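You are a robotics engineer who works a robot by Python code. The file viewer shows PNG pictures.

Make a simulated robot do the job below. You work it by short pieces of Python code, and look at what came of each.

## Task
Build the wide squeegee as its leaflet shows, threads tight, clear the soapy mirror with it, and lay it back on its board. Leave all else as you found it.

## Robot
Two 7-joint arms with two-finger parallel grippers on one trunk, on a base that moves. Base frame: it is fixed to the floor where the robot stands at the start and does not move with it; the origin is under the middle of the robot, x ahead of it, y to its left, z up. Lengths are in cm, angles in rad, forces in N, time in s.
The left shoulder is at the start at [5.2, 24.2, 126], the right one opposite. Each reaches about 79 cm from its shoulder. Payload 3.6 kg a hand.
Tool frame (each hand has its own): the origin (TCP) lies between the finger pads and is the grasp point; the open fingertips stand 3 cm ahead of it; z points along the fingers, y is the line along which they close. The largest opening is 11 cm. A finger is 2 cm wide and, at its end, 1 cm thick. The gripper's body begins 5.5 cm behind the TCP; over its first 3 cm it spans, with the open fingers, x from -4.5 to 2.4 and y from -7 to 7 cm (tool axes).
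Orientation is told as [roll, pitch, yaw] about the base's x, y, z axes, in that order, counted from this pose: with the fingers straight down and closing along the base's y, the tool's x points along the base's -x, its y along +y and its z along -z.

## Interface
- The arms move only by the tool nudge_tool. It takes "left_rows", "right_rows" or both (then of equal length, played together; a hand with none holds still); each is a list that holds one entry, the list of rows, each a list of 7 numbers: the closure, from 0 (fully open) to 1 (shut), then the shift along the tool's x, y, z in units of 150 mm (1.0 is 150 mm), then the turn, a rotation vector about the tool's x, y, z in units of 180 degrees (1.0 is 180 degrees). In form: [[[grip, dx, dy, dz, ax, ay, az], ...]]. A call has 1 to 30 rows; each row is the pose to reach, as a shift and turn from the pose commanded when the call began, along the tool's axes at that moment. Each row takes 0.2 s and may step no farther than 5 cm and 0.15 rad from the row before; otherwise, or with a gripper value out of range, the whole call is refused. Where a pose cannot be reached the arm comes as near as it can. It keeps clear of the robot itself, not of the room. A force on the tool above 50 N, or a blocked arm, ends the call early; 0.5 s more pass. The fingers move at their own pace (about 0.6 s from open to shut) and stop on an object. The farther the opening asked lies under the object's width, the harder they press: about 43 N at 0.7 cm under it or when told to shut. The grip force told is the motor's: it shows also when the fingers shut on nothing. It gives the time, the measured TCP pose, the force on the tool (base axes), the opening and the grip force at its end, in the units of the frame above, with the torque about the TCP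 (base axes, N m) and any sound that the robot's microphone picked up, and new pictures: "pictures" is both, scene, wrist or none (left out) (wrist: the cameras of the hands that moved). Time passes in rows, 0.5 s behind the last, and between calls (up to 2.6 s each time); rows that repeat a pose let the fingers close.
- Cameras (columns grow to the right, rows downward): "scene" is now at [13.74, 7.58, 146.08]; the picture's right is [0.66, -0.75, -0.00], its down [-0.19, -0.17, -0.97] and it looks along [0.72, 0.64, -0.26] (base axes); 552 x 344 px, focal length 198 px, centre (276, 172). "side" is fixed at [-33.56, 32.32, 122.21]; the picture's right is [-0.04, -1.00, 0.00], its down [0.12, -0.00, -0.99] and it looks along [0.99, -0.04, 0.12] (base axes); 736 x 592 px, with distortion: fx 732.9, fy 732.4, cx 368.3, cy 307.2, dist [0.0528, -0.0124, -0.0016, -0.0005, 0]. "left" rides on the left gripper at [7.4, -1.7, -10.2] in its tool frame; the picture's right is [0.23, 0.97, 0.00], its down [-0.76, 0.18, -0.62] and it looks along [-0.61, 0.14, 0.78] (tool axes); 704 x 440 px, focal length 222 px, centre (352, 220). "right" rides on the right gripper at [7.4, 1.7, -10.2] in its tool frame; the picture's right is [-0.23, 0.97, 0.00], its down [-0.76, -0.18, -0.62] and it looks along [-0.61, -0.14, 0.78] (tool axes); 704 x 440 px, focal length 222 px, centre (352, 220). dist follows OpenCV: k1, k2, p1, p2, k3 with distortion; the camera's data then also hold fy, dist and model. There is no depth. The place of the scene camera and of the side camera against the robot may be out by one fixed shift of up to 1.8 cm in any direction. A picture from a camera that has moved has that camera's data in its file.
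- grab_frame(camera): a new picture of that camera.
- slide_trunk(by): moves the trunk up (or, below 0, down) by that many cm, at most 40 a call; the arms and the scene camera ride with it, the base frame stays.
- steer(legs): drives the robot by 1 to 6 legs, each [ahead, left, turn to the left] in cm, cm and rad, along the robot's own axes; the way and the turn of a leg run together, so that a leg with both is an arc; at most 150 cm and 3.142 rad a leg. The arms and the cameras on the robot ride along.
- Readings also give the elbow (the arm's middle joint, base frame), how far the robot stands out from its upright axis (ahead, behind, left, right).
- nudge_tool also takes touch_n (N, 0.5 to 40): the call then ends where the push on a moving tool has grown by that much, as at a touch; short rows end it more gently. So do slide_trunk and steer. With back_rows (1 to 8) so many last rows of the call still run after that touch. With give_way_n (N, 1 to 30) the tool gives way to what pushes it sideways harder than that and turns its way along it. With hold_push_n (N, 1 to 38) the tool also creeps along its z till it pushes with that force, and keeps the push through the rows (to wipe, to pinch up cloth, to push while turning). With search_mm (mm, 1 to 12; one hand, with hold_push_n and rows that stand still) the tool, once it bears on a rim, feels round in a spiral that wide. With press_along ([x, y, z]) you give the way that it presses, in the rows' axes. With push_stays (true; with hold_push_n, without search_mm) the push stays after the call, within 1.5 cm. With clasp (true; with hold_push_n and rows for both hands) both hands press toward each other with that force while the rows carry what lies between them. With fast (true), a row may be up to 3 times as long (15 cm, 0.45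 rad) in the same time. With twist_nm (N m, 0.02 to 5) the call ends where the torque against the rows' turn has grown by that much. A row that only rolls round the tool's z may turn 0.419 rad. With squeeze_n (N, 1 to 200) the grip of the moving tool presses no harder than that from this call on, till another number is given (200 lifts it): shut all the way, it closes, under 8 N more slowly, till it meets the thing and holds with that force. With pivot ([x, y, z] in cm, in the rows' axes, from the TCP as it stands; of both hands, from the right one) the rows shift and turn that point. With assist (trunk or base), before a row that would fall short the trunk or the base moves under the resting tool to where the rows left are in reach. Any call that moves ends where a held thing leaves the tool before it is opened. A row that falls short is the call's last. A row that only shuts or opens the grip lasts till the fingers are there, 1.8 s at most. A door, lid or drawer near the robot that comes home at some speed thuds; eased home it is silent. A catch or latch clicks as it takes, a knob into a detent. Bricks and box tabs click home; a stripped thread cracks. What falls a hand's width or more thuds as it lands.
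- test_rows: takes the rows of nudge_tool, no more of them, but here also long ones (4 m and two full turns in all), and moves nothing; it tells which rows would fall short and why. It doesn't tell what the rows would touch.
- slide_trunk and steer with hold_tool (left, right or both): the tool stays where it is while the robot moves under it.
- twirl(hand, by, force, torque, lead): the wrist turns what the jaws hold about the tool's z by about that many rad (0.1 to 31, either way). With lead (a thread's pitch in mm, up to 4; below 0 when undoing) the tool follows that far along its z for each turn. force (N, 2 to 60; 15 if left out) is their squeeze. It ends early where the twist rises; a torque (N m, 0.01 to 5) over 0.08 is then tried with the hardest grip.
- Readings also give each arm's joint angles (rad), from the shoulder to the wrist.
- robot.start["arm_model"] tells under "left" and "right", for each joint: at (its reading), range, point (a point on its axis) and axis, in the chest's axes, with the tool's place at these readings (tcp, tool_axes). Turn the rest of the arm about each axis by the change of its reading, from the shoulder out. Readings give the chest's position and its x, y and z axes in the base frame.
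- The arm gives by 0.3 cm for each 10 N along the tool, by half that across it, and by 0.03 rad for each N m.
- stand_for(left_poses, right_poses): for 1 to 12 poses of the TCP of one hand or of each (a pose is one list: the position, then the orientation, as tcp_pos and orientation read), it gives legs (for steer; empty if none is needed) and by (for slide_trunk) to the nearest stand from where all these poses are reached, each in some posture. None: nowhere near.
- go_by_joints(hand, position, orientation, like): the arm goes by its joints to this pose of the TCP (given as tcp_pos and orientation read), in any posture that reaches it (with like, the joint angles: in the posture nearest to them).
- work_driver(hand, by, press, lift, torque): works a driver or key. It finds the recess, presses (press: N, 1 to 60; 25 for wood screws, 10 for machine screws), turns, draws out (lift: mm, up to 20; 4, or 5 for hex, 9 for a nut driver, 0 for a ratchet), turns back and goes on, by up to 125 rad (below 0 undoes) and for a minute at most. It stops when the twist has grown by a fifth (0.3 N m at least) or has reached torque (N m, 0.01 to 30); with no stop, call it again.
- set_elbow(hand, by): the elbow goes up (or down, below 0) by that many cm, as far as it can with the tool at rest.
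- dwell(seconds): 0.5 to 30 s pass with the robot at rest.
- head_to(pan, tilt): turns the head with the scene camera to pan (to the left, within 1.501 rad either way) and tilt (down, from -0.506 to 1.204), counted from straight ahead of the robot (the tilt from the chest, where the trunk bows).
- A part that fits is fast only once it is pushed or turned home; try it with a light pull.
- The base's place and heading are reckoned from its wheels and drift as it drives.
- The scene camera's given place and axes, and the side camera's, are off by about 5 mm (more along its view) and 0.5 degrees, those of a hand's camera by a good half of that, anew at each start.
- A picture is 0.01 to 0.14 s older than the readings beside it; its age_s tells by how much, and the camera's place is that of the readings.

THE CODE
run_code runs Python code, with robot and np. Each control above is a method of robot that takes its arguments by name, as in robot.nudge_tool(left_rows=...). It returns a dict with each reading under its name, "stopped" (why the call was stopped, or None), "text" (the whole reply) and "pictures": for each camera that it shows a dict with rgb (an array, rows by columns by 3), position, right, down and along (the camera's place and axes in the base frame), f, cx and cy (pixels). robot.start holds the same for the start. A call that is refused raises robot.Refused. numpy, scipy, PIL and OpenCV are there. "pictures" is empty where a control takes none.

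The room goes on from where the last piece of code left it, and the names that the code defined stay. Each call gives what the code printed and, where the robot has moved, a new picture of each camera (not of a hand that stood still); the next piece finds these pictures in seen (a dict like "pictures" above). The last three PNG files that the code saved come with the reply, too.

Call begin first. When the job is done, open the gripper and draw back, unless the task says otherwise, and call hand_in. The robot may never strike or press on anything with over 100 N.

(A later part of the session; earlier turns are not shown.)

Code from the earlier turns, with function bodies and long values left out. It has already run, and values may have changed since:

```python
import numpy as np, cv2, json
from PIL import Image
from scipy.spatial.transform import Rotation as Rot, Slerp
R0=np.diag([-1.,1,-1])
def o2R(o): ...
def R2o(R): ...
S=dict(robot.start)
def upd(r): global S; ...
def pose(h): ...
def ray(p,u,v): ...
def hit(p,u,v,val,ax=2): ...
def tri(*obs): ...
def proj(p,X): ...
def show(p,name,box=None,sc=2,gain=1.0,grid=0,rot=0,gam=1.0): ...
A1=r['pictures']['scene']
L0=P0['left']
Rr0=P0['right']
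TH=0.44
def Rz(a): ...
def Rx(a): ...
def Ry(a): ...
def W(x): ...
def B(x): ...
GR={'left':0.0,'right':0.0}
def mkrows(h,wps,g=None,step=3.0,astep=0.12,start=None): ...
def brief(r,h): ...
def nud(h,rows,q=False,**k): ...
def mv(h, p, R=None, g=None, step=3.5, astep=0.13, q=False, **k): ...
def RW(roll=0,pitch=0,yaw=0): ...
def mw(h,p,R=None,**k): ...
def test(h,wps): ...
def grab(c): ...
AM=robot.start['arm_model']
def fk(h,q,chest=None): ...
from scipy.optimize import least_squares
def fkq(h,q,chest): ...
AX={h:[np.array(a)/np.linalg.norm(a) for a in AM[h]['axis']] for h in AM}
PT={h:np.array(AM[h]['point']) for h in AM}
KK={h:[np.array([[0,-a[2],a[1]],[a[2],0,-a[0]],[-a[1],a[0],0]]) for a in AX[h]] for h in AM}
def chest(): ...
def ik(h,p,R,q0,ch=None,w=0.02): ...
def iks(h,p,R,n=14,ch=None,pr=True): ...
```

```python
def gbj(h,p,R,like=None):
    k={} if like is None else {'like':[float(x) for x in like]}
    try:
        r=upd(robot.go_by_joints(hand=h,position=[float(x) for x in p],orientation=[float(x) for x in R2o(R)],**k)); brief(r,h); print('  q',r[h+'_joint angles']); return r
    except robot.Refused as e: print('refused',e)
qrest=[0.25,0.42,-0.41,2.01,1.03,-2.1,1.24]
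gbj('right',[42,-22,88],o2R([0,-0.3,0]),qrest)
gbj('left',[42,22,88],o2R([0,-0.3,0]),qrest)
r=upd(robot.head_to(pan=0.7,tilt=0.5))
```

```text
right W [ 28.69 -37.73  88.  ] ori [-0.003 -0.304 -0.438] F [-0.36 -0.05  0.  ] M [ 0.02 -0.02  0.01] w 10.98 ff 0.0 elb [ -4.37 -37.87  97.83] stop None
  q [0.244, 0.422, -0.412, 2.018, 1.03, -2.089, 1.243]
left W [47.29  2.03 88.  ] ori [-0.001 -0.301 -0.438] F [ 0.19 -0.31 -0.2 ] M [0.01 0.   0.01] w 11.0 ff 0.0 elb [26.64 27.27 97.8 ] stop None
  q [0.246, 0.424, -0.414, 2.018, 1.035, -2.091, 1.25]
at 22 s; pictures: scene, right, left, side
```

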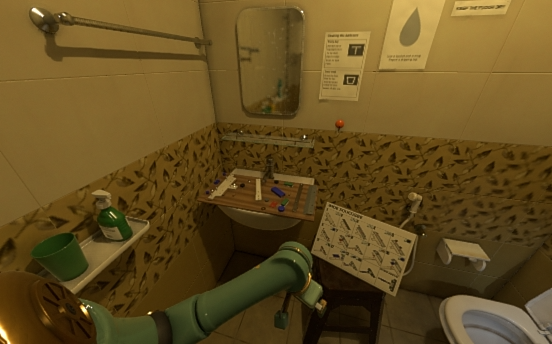

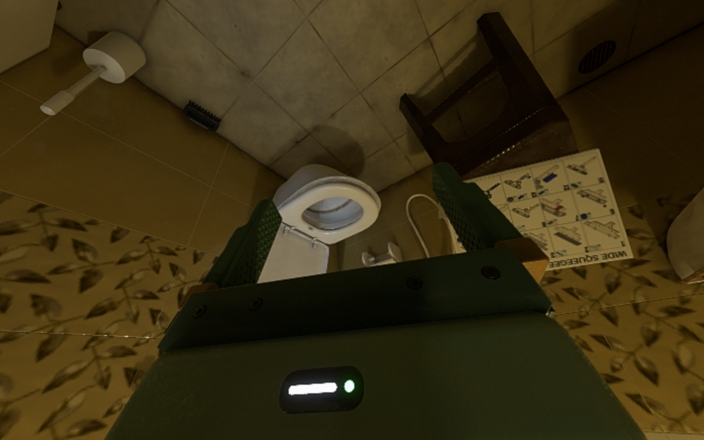

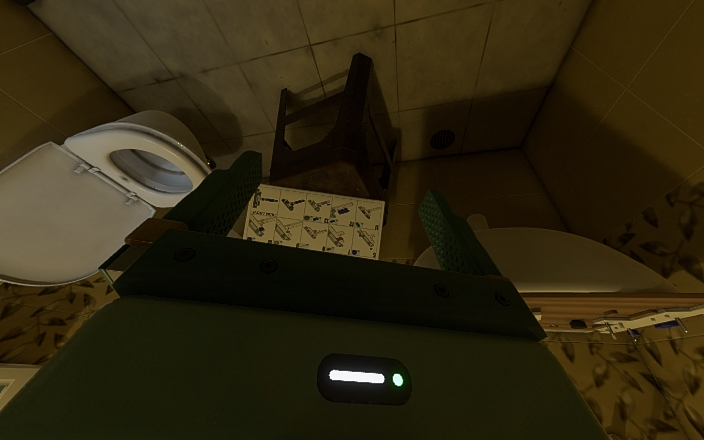

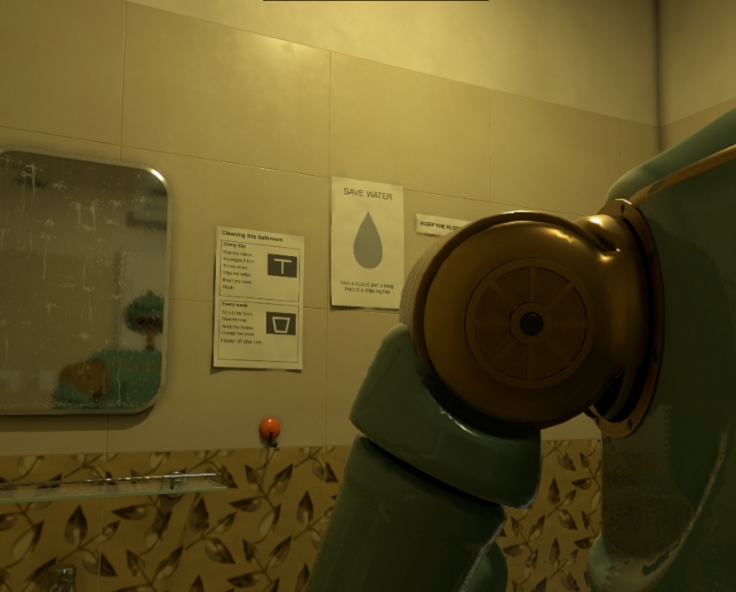

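```python
A4=seen['scene'];L1=seen['left'];R1=seen['right']
def hitW(p,u,v,val,ax=2):
    o,d=ray(p,u,v);o=Rz(-TH)@o;d=Rz(-TH)@d; return (o+d*(val-o[ax])/d[ax]).round(2)
def triW(*obs):
    x,e=tri(*obs); return W(x),e
print('shelf outer corner',triW((A4,149,226),(L0,470,83)),'bottle top',triW((A4,101,194),(L0,560,38)))
print('rail ends',hitW(A4,44,19,64,1),hitW(A4,205,45,64,1))
print('mirror',[hitW(A4,u,v,119,0) for u,v in((236,8),(304,8),(299,118),(244,116))])
print('leaflet',triW((A4,327.5,202),(R1,633,257)),triW((A4,312,252),(R1,597,149),(L1,385,201)),triW((A4,395.5,295),(L1,258,184),(A1,278,259.5)),triW((A4,417,235),(A1,276,204),(Rr0,384,247)))
show(A4,'a',box=(170,0,440,320),sc=4,gain=1.5,grid=20)
```

```text
shelf outer corner (array([51.96, 52.95, 96.54]), [0.82, 0.82]) bottle top (array([ 45.94,  56.73, 112.53]), [0.8, 0.8])
rail ends [ 54.6   64.   152.02] [117.45  64.   151.5 ]
mirror [array([119.  ,  46.73, 165.16]), array([119.  ,  16.33, 163.63]), array([119.  ,  15.88, 118.54]), array([119.  ,  46.88, 117.75])]
leaflet (array([109.32,  -4.51,  75.28]), [0.29, 0.29]) (array([94.69,  0.23, 48.99]), [0.55, 0.36, 0.78]) (array([ 81.12, -39.45,  47.81]), [0.63, 0.14, 0.51]) (array([ 95.85, -45.17,  73.95]), [0.1, 0.17, 0.1])
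at 22 s; pictures: a.png
```

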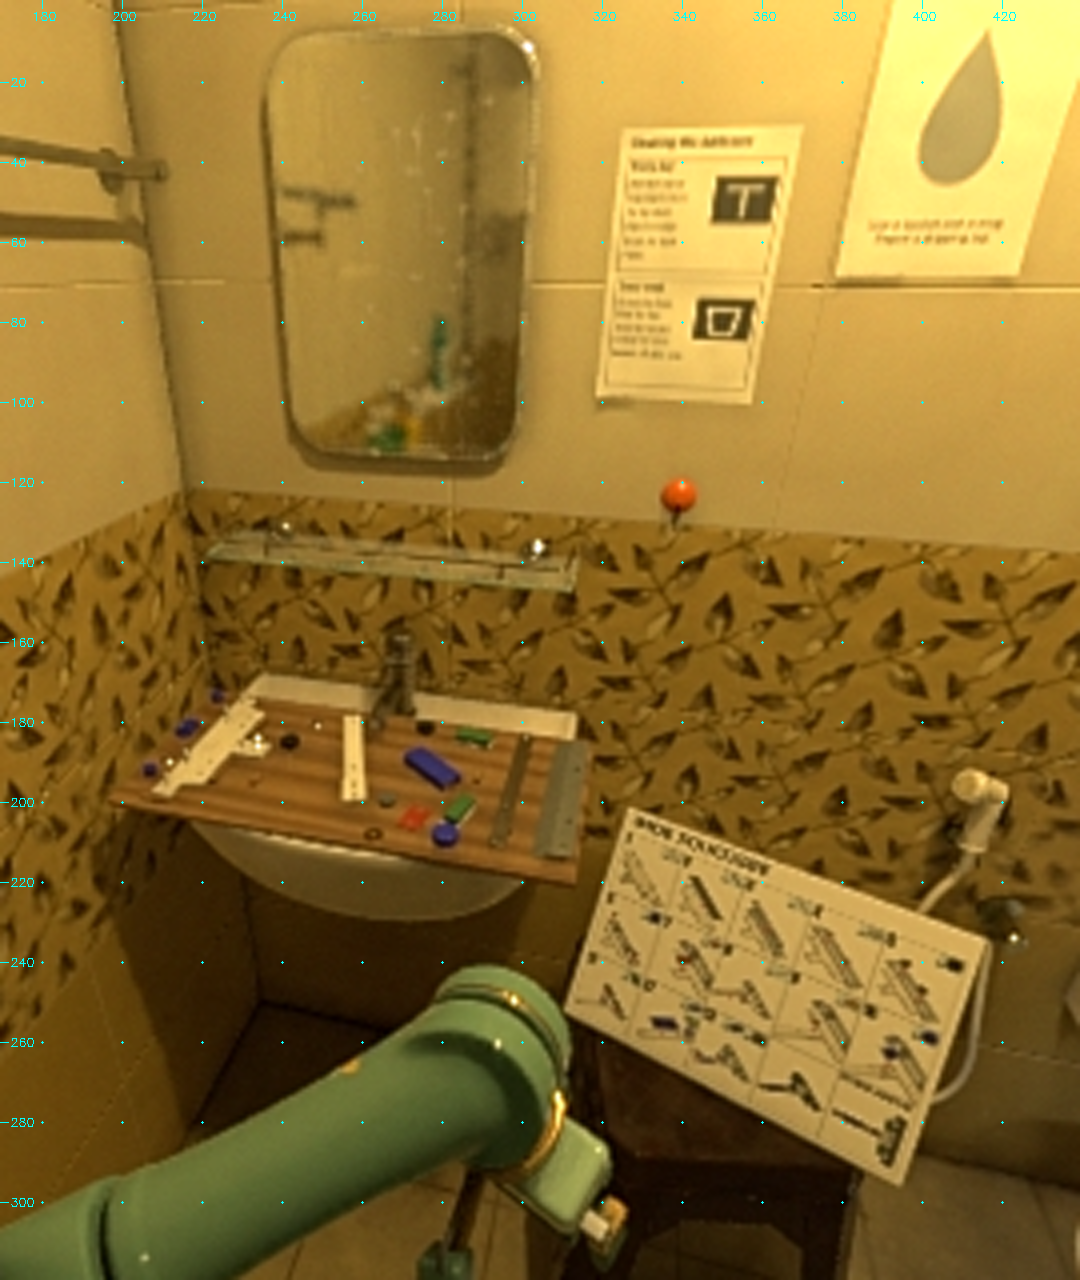

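```python
test('left',[([26,24,84],o2R([0,-0.5,0]))])
mv('left',[26,24,84],o2R([0,-0.5,0]))
print(S['left_joint angles'],S['stands out'])
def drive(xw,yw,hd=0,**k):
    x,y,a=S['robot x, y, heading']; t=B([xw,yw,0])-np.array([x,y,0]); d=Rz(-a)@t
    legs=[[0,0,float(TH+hd-a)]] if abs(TH+hd-a)>0.01 else []
    d=Rz(-(TH+hd) if legs else -a)@t
    if np.linalg.norm(d)>0.3: legs.append([float(d[0]),float(d[1]),0])
    r=upd(robot.steer(legs=legs,**k)); x,y,a=S['robot x, y, heading']
    print('base W',W([x,y,0]),round(a-TH,3),r['stopped'],S['stands out']); return r
drive(30,-3)
r=upd(robot.head_to(pan=0.0,tilt=0.8))
```

```text
every row is in reach
left W [33.64 10.7  83.81] ori [-0.002 -0.504 -0.443] F [-0.9  0.2  0.5] M [ 0.02 -0.04 -0.01] w 11.0 ff 0.0 elb [ 13.98  41.31 103.23] stop None
    ["left joints allow a turn about the tool's z of: [5.585, -1.92]"]
[-0.435, 0.696, -0.433, 2.374, 0.351, -1.433, 1.229] [44.5, 27.0, 50.6, 42.9]
base W [30.37 -3.02  0.  ] 0.004 None [44.6, 32.1, 50.6, 42.9]
at 29 s; pictures: scene, right, left, side
```

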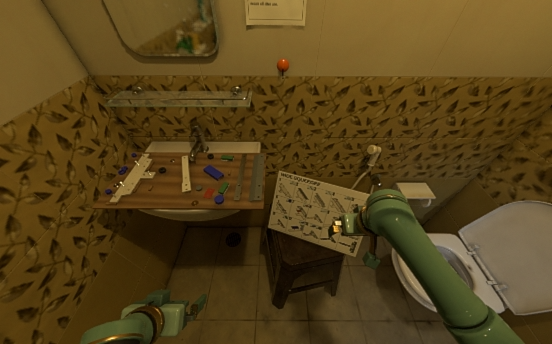

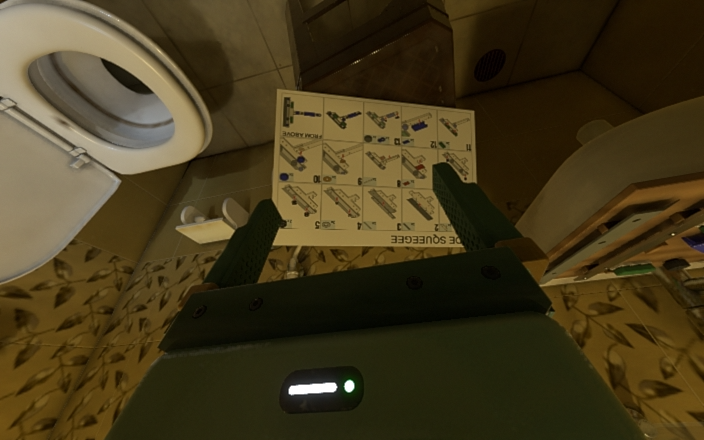

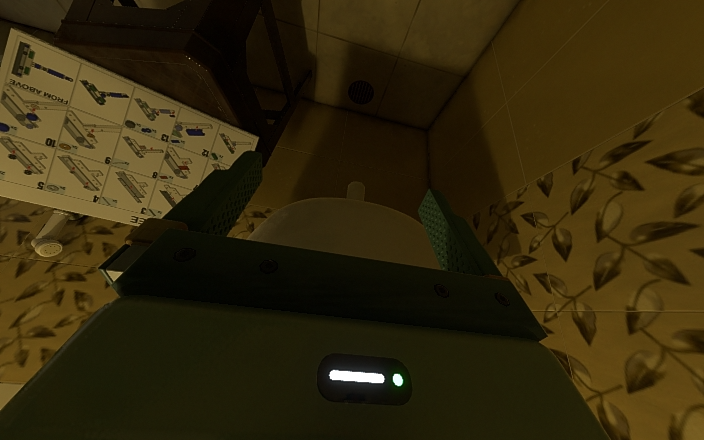

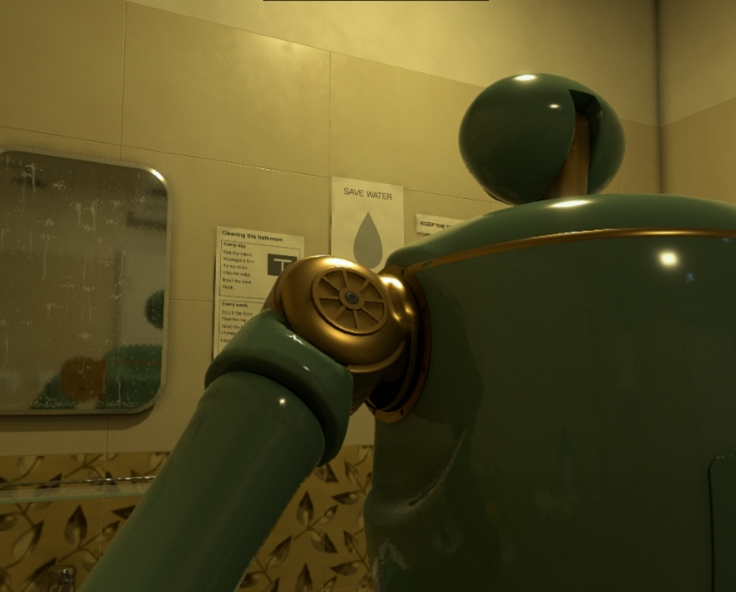

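```python
R2=seen['right'];L2=seen['left'];A5=seen['scene']
r=upd(robot.set_elbow(hand='left',by=-6));brief(r,'left');print(S['stands out'])
r=upd(robot.slide_trunk(by=-8));brief(r,'right');brief(r,'left');print(S['chest position'],S['chest axes'],S['stands out'])
R3=grab('right')
print('BR',triW((R2,277,89),(L2,13,29),(A5,355,256)),'BL',triW((R2,475,110),(A5,267,227),(L2,258,137)))
show(R3,'a',box=(200,0,540,260),sc=4,gain=1.8,rot=2)
```

```text
left W [56.24 21.27 83.71] ori [-0.001 -0.502 -0.001] F [-0.18 -0.14  0.5 ] M [ 0.   -0.01  0.02] w 11.0 ff 0.0 elb [ 19.75  31.61 100.73] stop None
    ['left hand out of reach, approached as far as the arm can: row 1']
[44.5, 32.1, 40.7, 42.9]
right W [ 72.43 -24.7   80.11] ori [-0.001 -0.307  0.006] F [ 0.36 -0.17 -0.6 ] M [-0.    0.01  0.  ] w 10.98 ff 0.1 elb [ 42.82 -38.69  89.41] stop None
left W [56.08 21.34 75.68] ori [-0.001 -0.5   -0.001] F [ 0.18  0.14 -0.2 ] M [ 0.   -0.01 -0.02] w 11.0 ff 0.0 elb [18.49 26.4  93.54] stop None
[33.71, 12.63, 118.14] [[0.8928, 0.4239, -0.1521], [-0.4289, 0.9033, -0.0001], [0.1374, 0.0653, 0.9884]] [44.5, 32.1, 34.7, 42.9]
BR (array([ 79.97, -38.6 ,  50.05]), [0.25, 0.46, 0.38]) BL (array([94.11,  0.82, 50.04]), [0.47, 1.08, 0.87])
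at 32 s; pictures: scene, right, left, side, a.png
```

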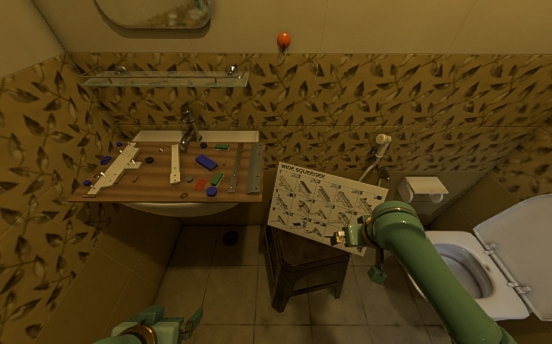

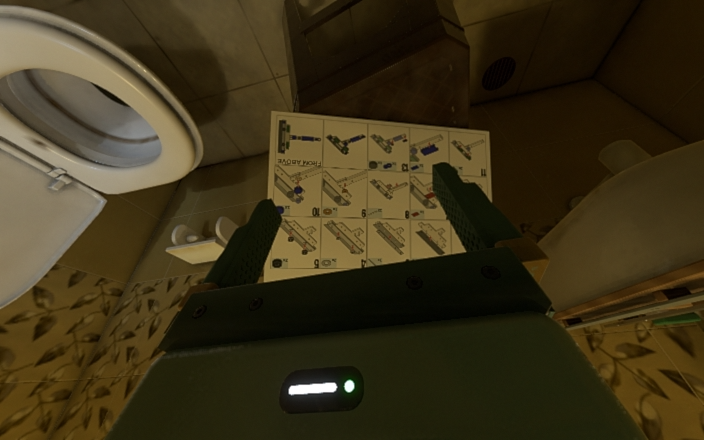

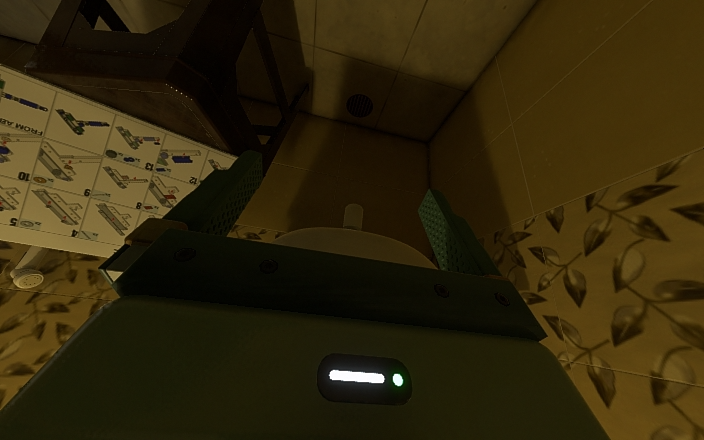

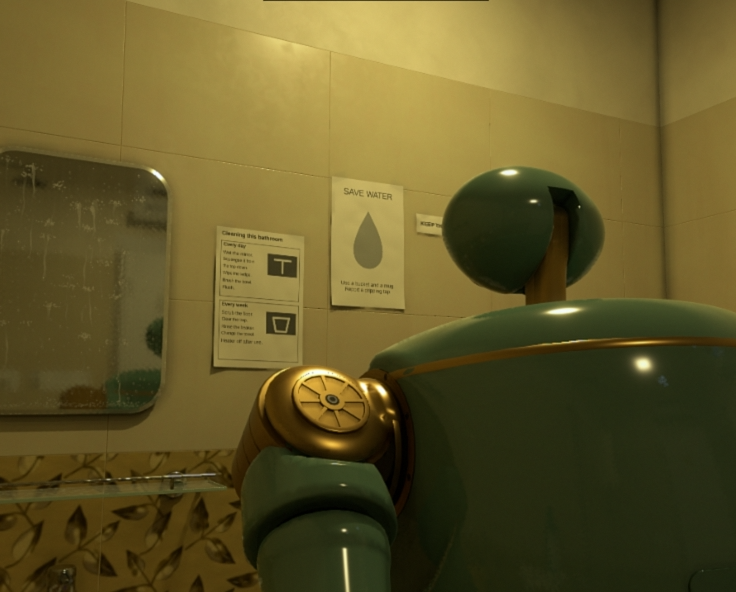

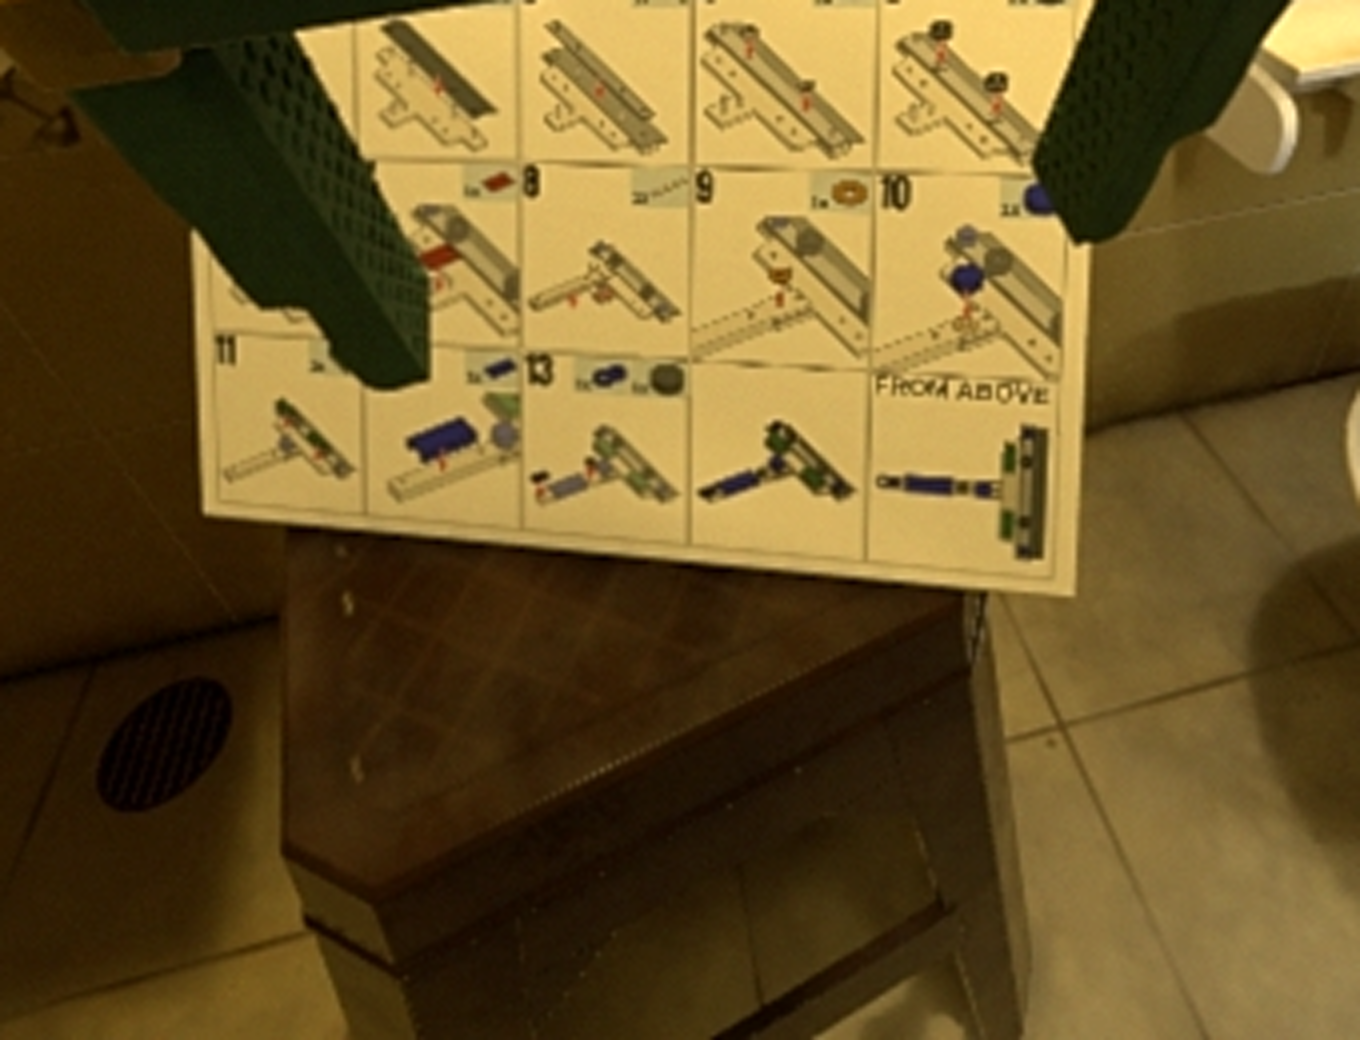

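```python
r=upd(robot.slide_trunk(by=-14));brief(r,'right');brief(r,'left');print(S['chest position'],S['stands out'])
LB=np.array([94.1,0.8,50.]);LR=np.array([80,-38.6,50.])-LB;LR/=np.linalg.norm(LR)
nh=np.cross(LR,[0,0,1]);LU=-nh*0.5+np.array([0,0,.866]);LN=np.cross(LR,LU);print(LR,LU,LN)
def leafpose(a,b,d,tilt=0):
    z=-LN;x=-LU;y=np.cross(z,x);R=np.c_[x,y,z]@Ry(tilt)
    return B(LB+a*LR+b*LU+d*LN),Rz(TH)@R
p,R=leafpose(23,20,14);print(W(p));test('right',[(p,R)])
mv('right',p,R)
def rect(p,a0=0,a1=42,b0=0,b1=29.7,s=32,gain=1.7):
    aa,bb=np.meshgrid(np.arange(a0,a1,1/s),np.arange(b1,b0,-1/s))
    X=(LB+aa[...,None]*LR+bb[...,None]*LU)@Rz(TH).T-p['position']
    z=X@p['along'];u=p['cx']+p['f']*(X@p['right'])/z;v=p['cy']+p['f']*(X@p['down'])/z
    im=cv2.remap(p['rgb'],u.astype('f4'),v.astype('f4'),cv2.INTER_CUBIC)
    return np.clip(im*gain,0,255).astype(np.uint8)
p=grab('right');Image.fromarray(rect(p,-2,44,-2,32,s=28)).save('a.png')
```

```text
right W [ 72.46 -24.84  65.98] ori [-0.003 -0.306  0.006] F [-0.36 -0.05 -0.3 ] M [ 0.   -0.01  0.03] w 10.98 ff 0.1 elb [ 42.98 -37.95  74.08] stop None
left W [56.17 21.11 61.75] ori [-0.002 -0.505 -0.   ] F [-0.35 -0.5   0.4 ] M [-0.02 -0.02 -0.01] w 11.0 ff 0.0 elb [18.59 24.1  84.34] stop None
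[38.76, 14.96, 104.18] [44.5, 32.1, 31.9, 42.1]
[-0.337 -0.942  0.   ] [ 0.471 -0.168  0.866] [-0.815  0.292  0.5  ]
[ 84.35 -20.14  74.32]
every row is in reach
right W [ 84.57 -20.25  74.25] ori [-0.003 -1.046 -0.343] F [ 0.13  0.27 -0.4 ] M [-0.02 -0.04 -0.01] w 10.98 ff 0.1 elb [ 49.51 -33.39  73.51] stop None
    ["right joints allow a turn about the tool's z of: [1.396, -6.283]"]
at 36 s; pictures: scene, right, left, side, a.png
```

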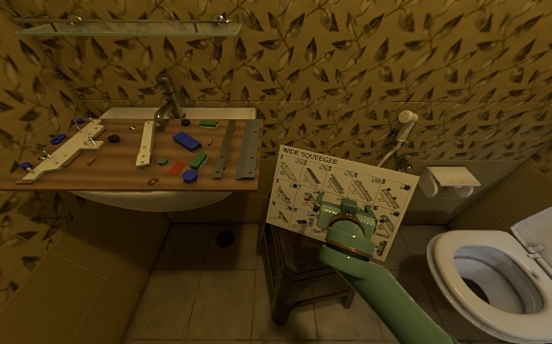

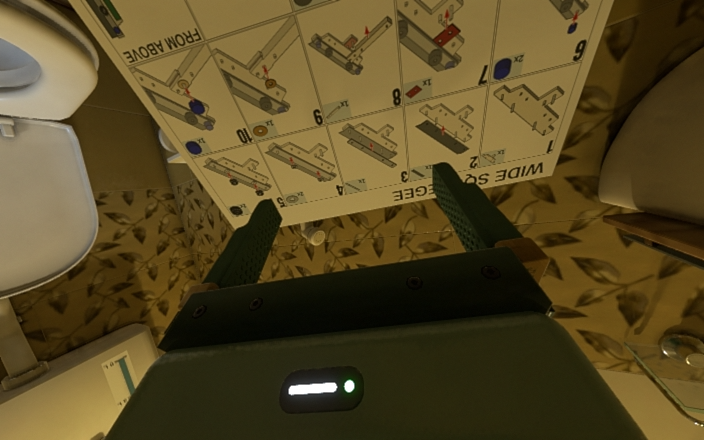

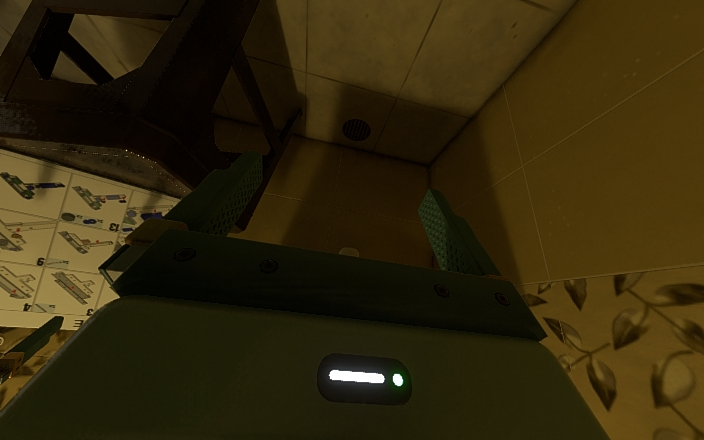

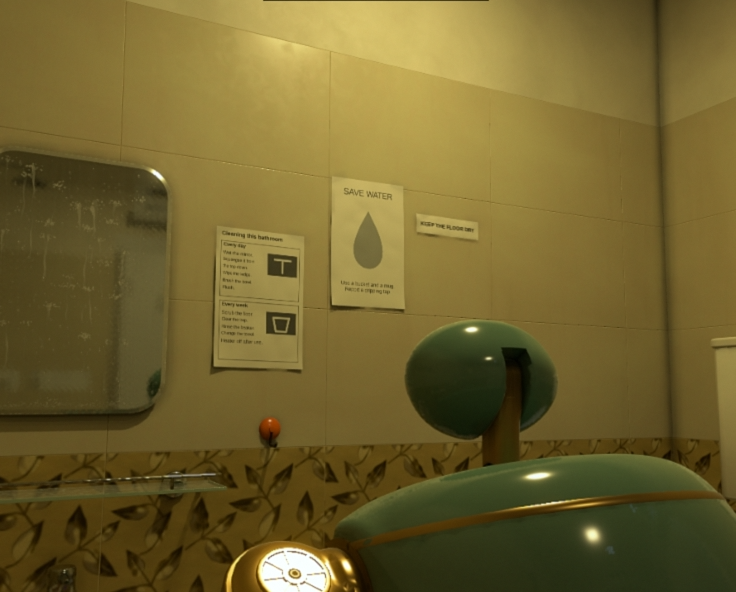

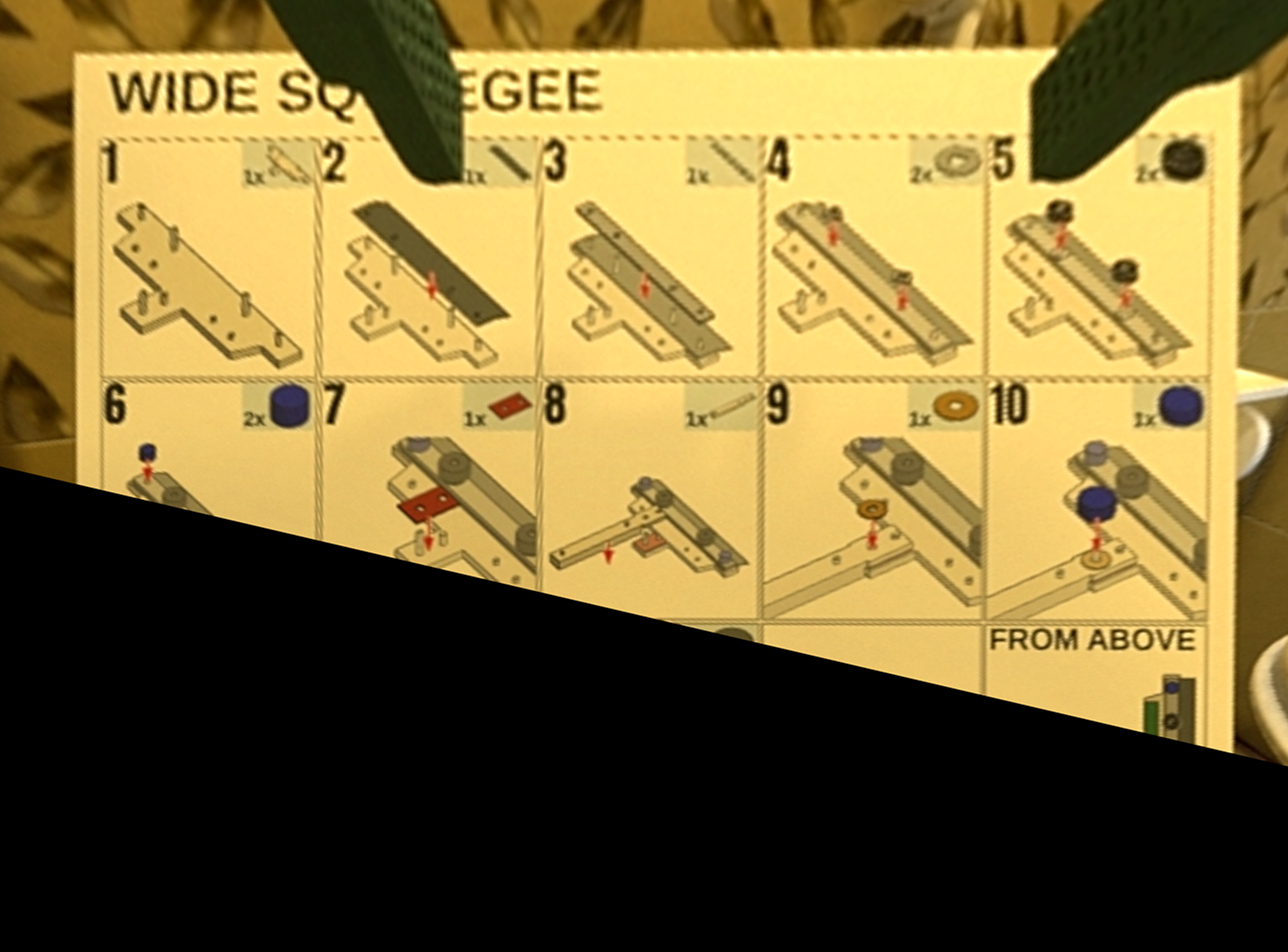

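```python
def grabn(c,n=3):
    ps=[grab(c) for i in range(n)];p=dict(ps[-1]);p['rgb']=np.mean([x['rgb'] for x in ps],0).round().astype(np.uint8);return p
LF={}
for a,b in ((29,25.5),(15,25.5),(15,17),(29,17)):
    p,R=leafpose(a,b,6.5);r=mv('right',p,R,q=True,touch_n=6)
    LF[(a,b)]=grabn('right')
    if r['stopped']: break
brief(r,'right')
Image.fromarray(np.vstack([rect(LF[(15,25.5)],1,25,18,28,s=60),rect(LF[(29,25.5)],17,41,18,28,s=60)])).save('a.png')
Image.fromarray(np.vstack([rect(LF[(15,17)],1,25,9,19,s=60),rect(LF[(29,17)],17,41,9,19,s=60)])).save('b.png')
```

```text
right W [ 87.14 -27.62  68.31] ori [-0.005 -1.043 -0.342] F [-0.2   0.76 -0.2 ] M [-0.03 -0.01  0.01] w 10.98 ff 0.0 elb [ 49.9  -40.66  76.02] stop None
    ["right joints allow a turn about the tool's z of: [2.094, -6.109]"]
at 56 s; pictures: scene, right, side, a.png, b.png
```

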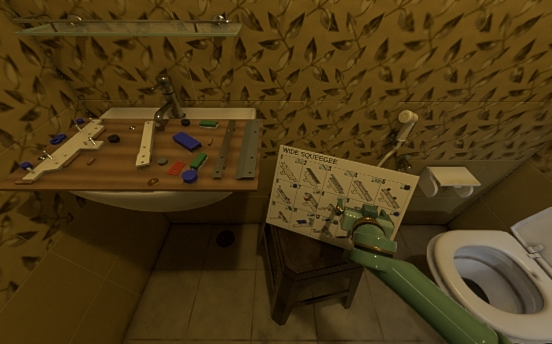

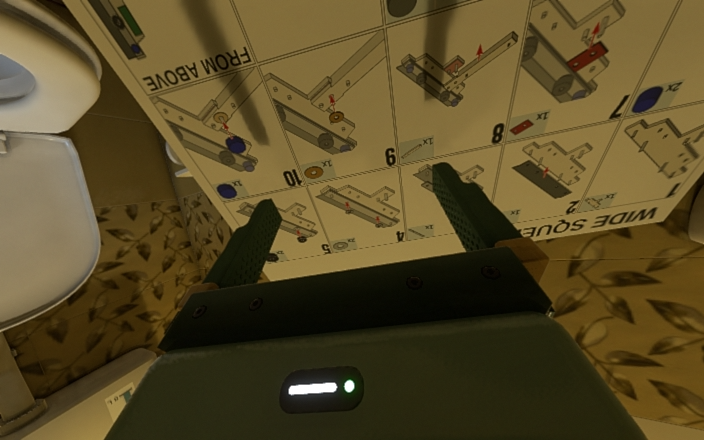

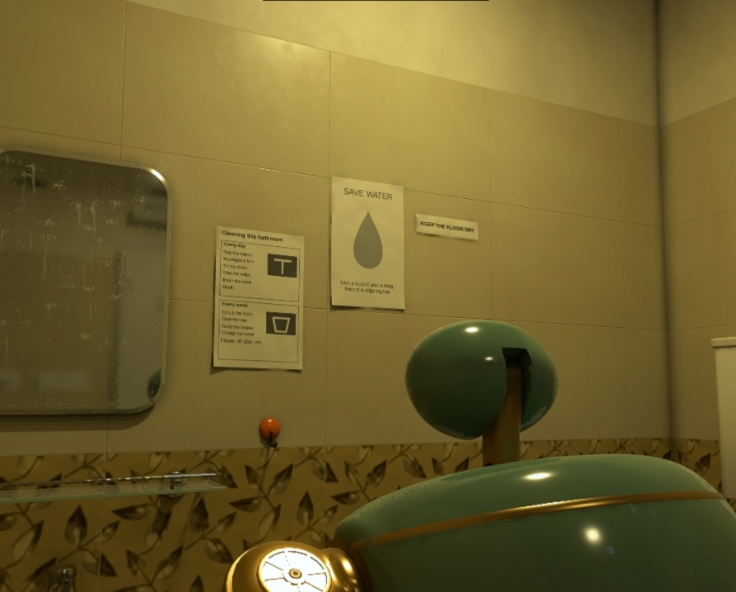

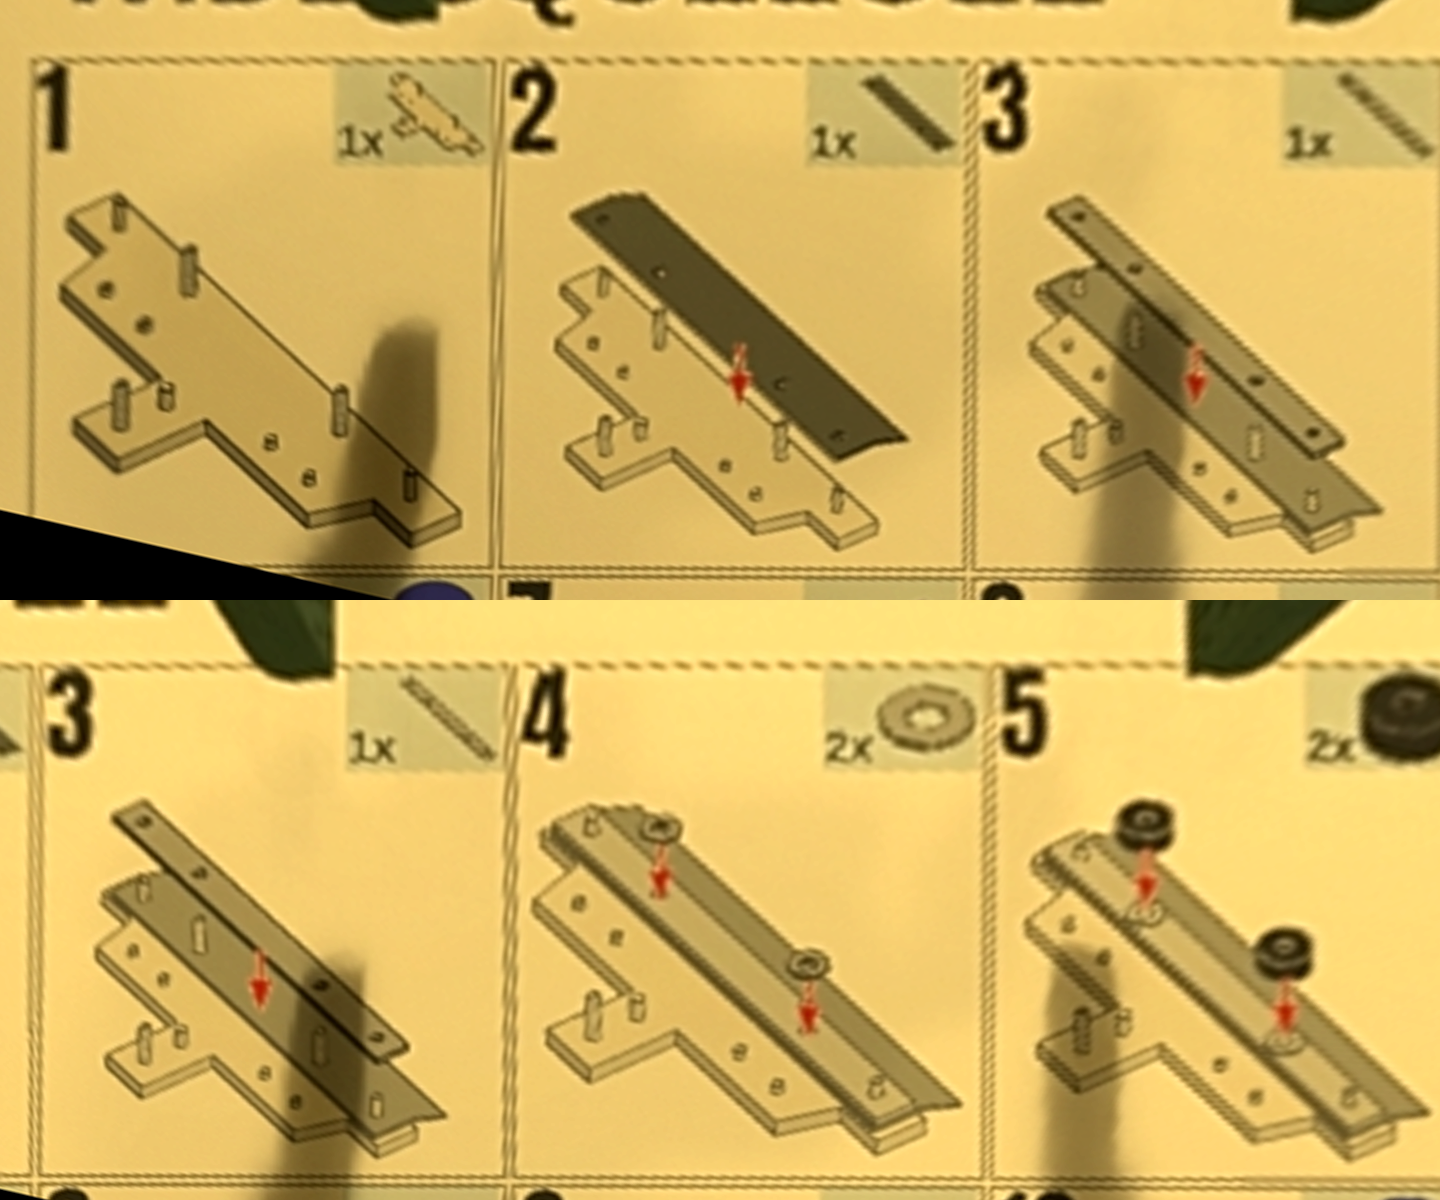

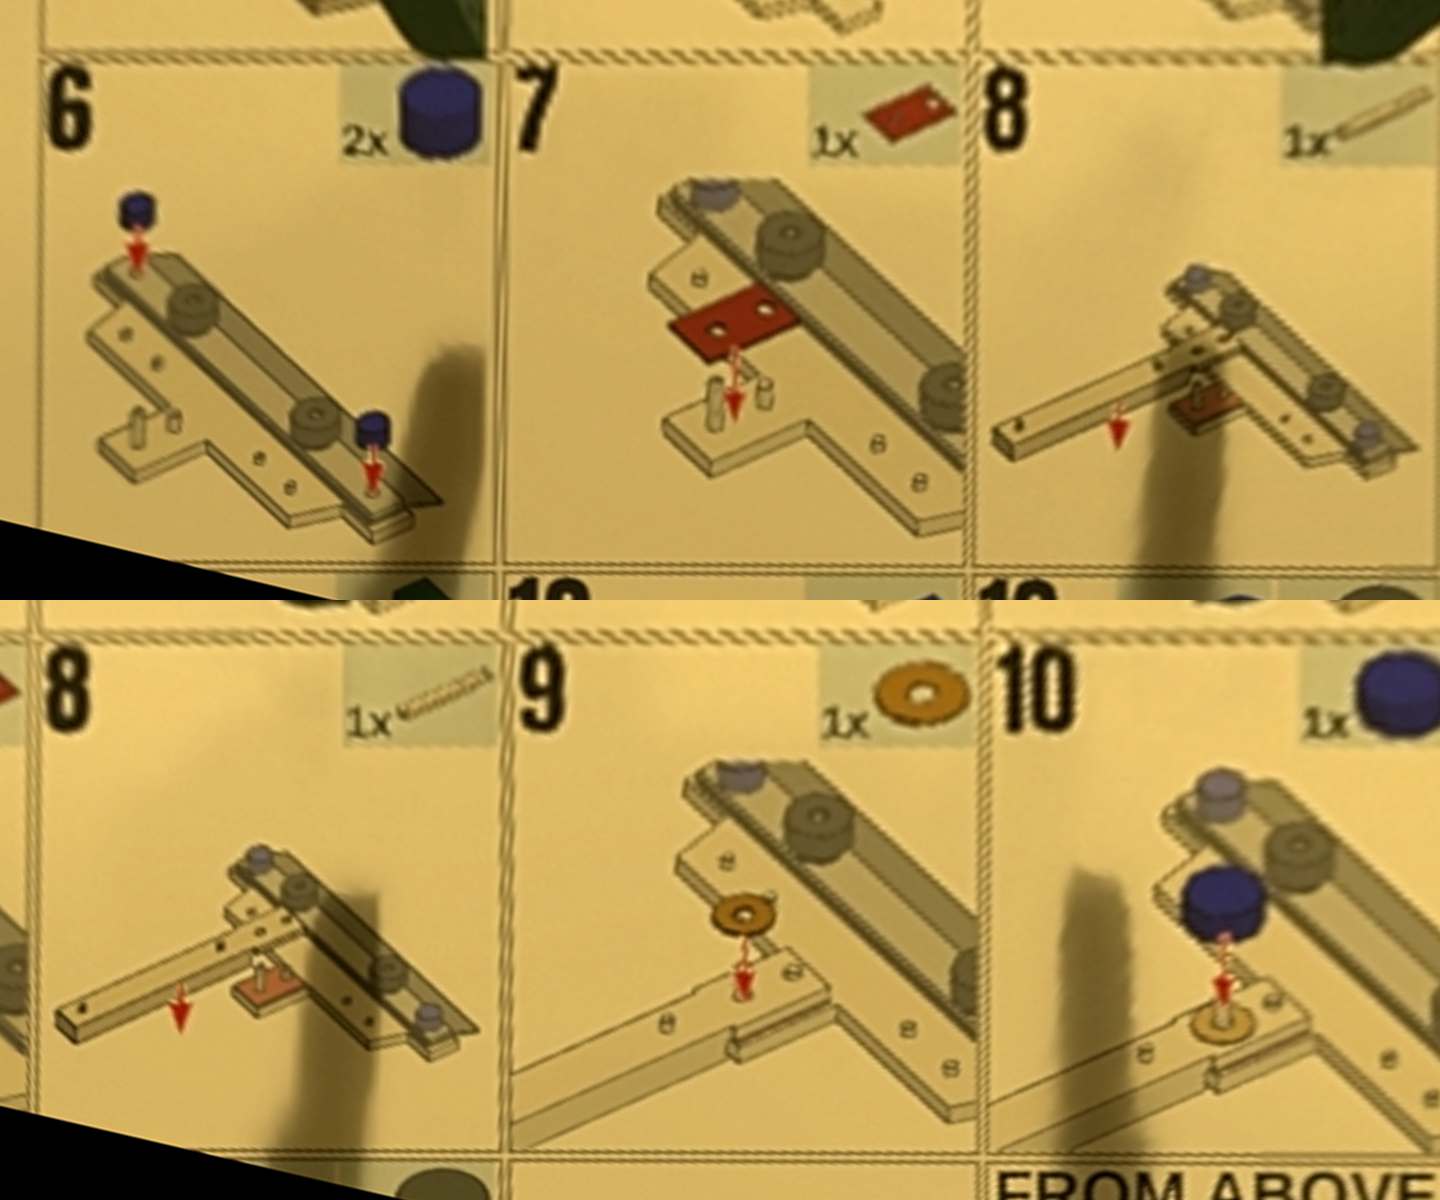

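```python
for a,b in ((34,8.0),(24,8.0),(13,8.0)):
    p,R=leafpose(a,b,6.0);r=mv('right',p,R,q=True,touch_n=6)
    LF[(a,b)]=grabn('right')
    if r['stopped']: break
brief(r,'right')
Image.fromarray(rect(LF[(13,8.0)],1,17.5,0.5,10.5,s=85)).save('a.png')
Image.fromarray(rect(LF[(24,8.0)],16.5,33,0.5,10.5,s=85)).save('b.png')
Image.fromarray(np.hstack([rect(LF[(34,8.0)],32,42,0.5,10.5,s=75),rect(LF[(24,8.0)],32,42,0.5,10.5,s=75)])).save('c.png')
```

```text
right W [ 88.47 -11.43  60.16] ori [ 0.014 -1.046 -0.353] F [ 0.04  0.09 -0.2 ] M [-0.01 -0.02 -0.01] w 10.98 ff 0.0 elb [ 52.73 -26.58  73.63] stop None
    ["right joints allow a turn about the tool's z of: [1.396, -6.109]"]
at 70 s; pictures: scene, right, side, a.png, b.png, c.png
```

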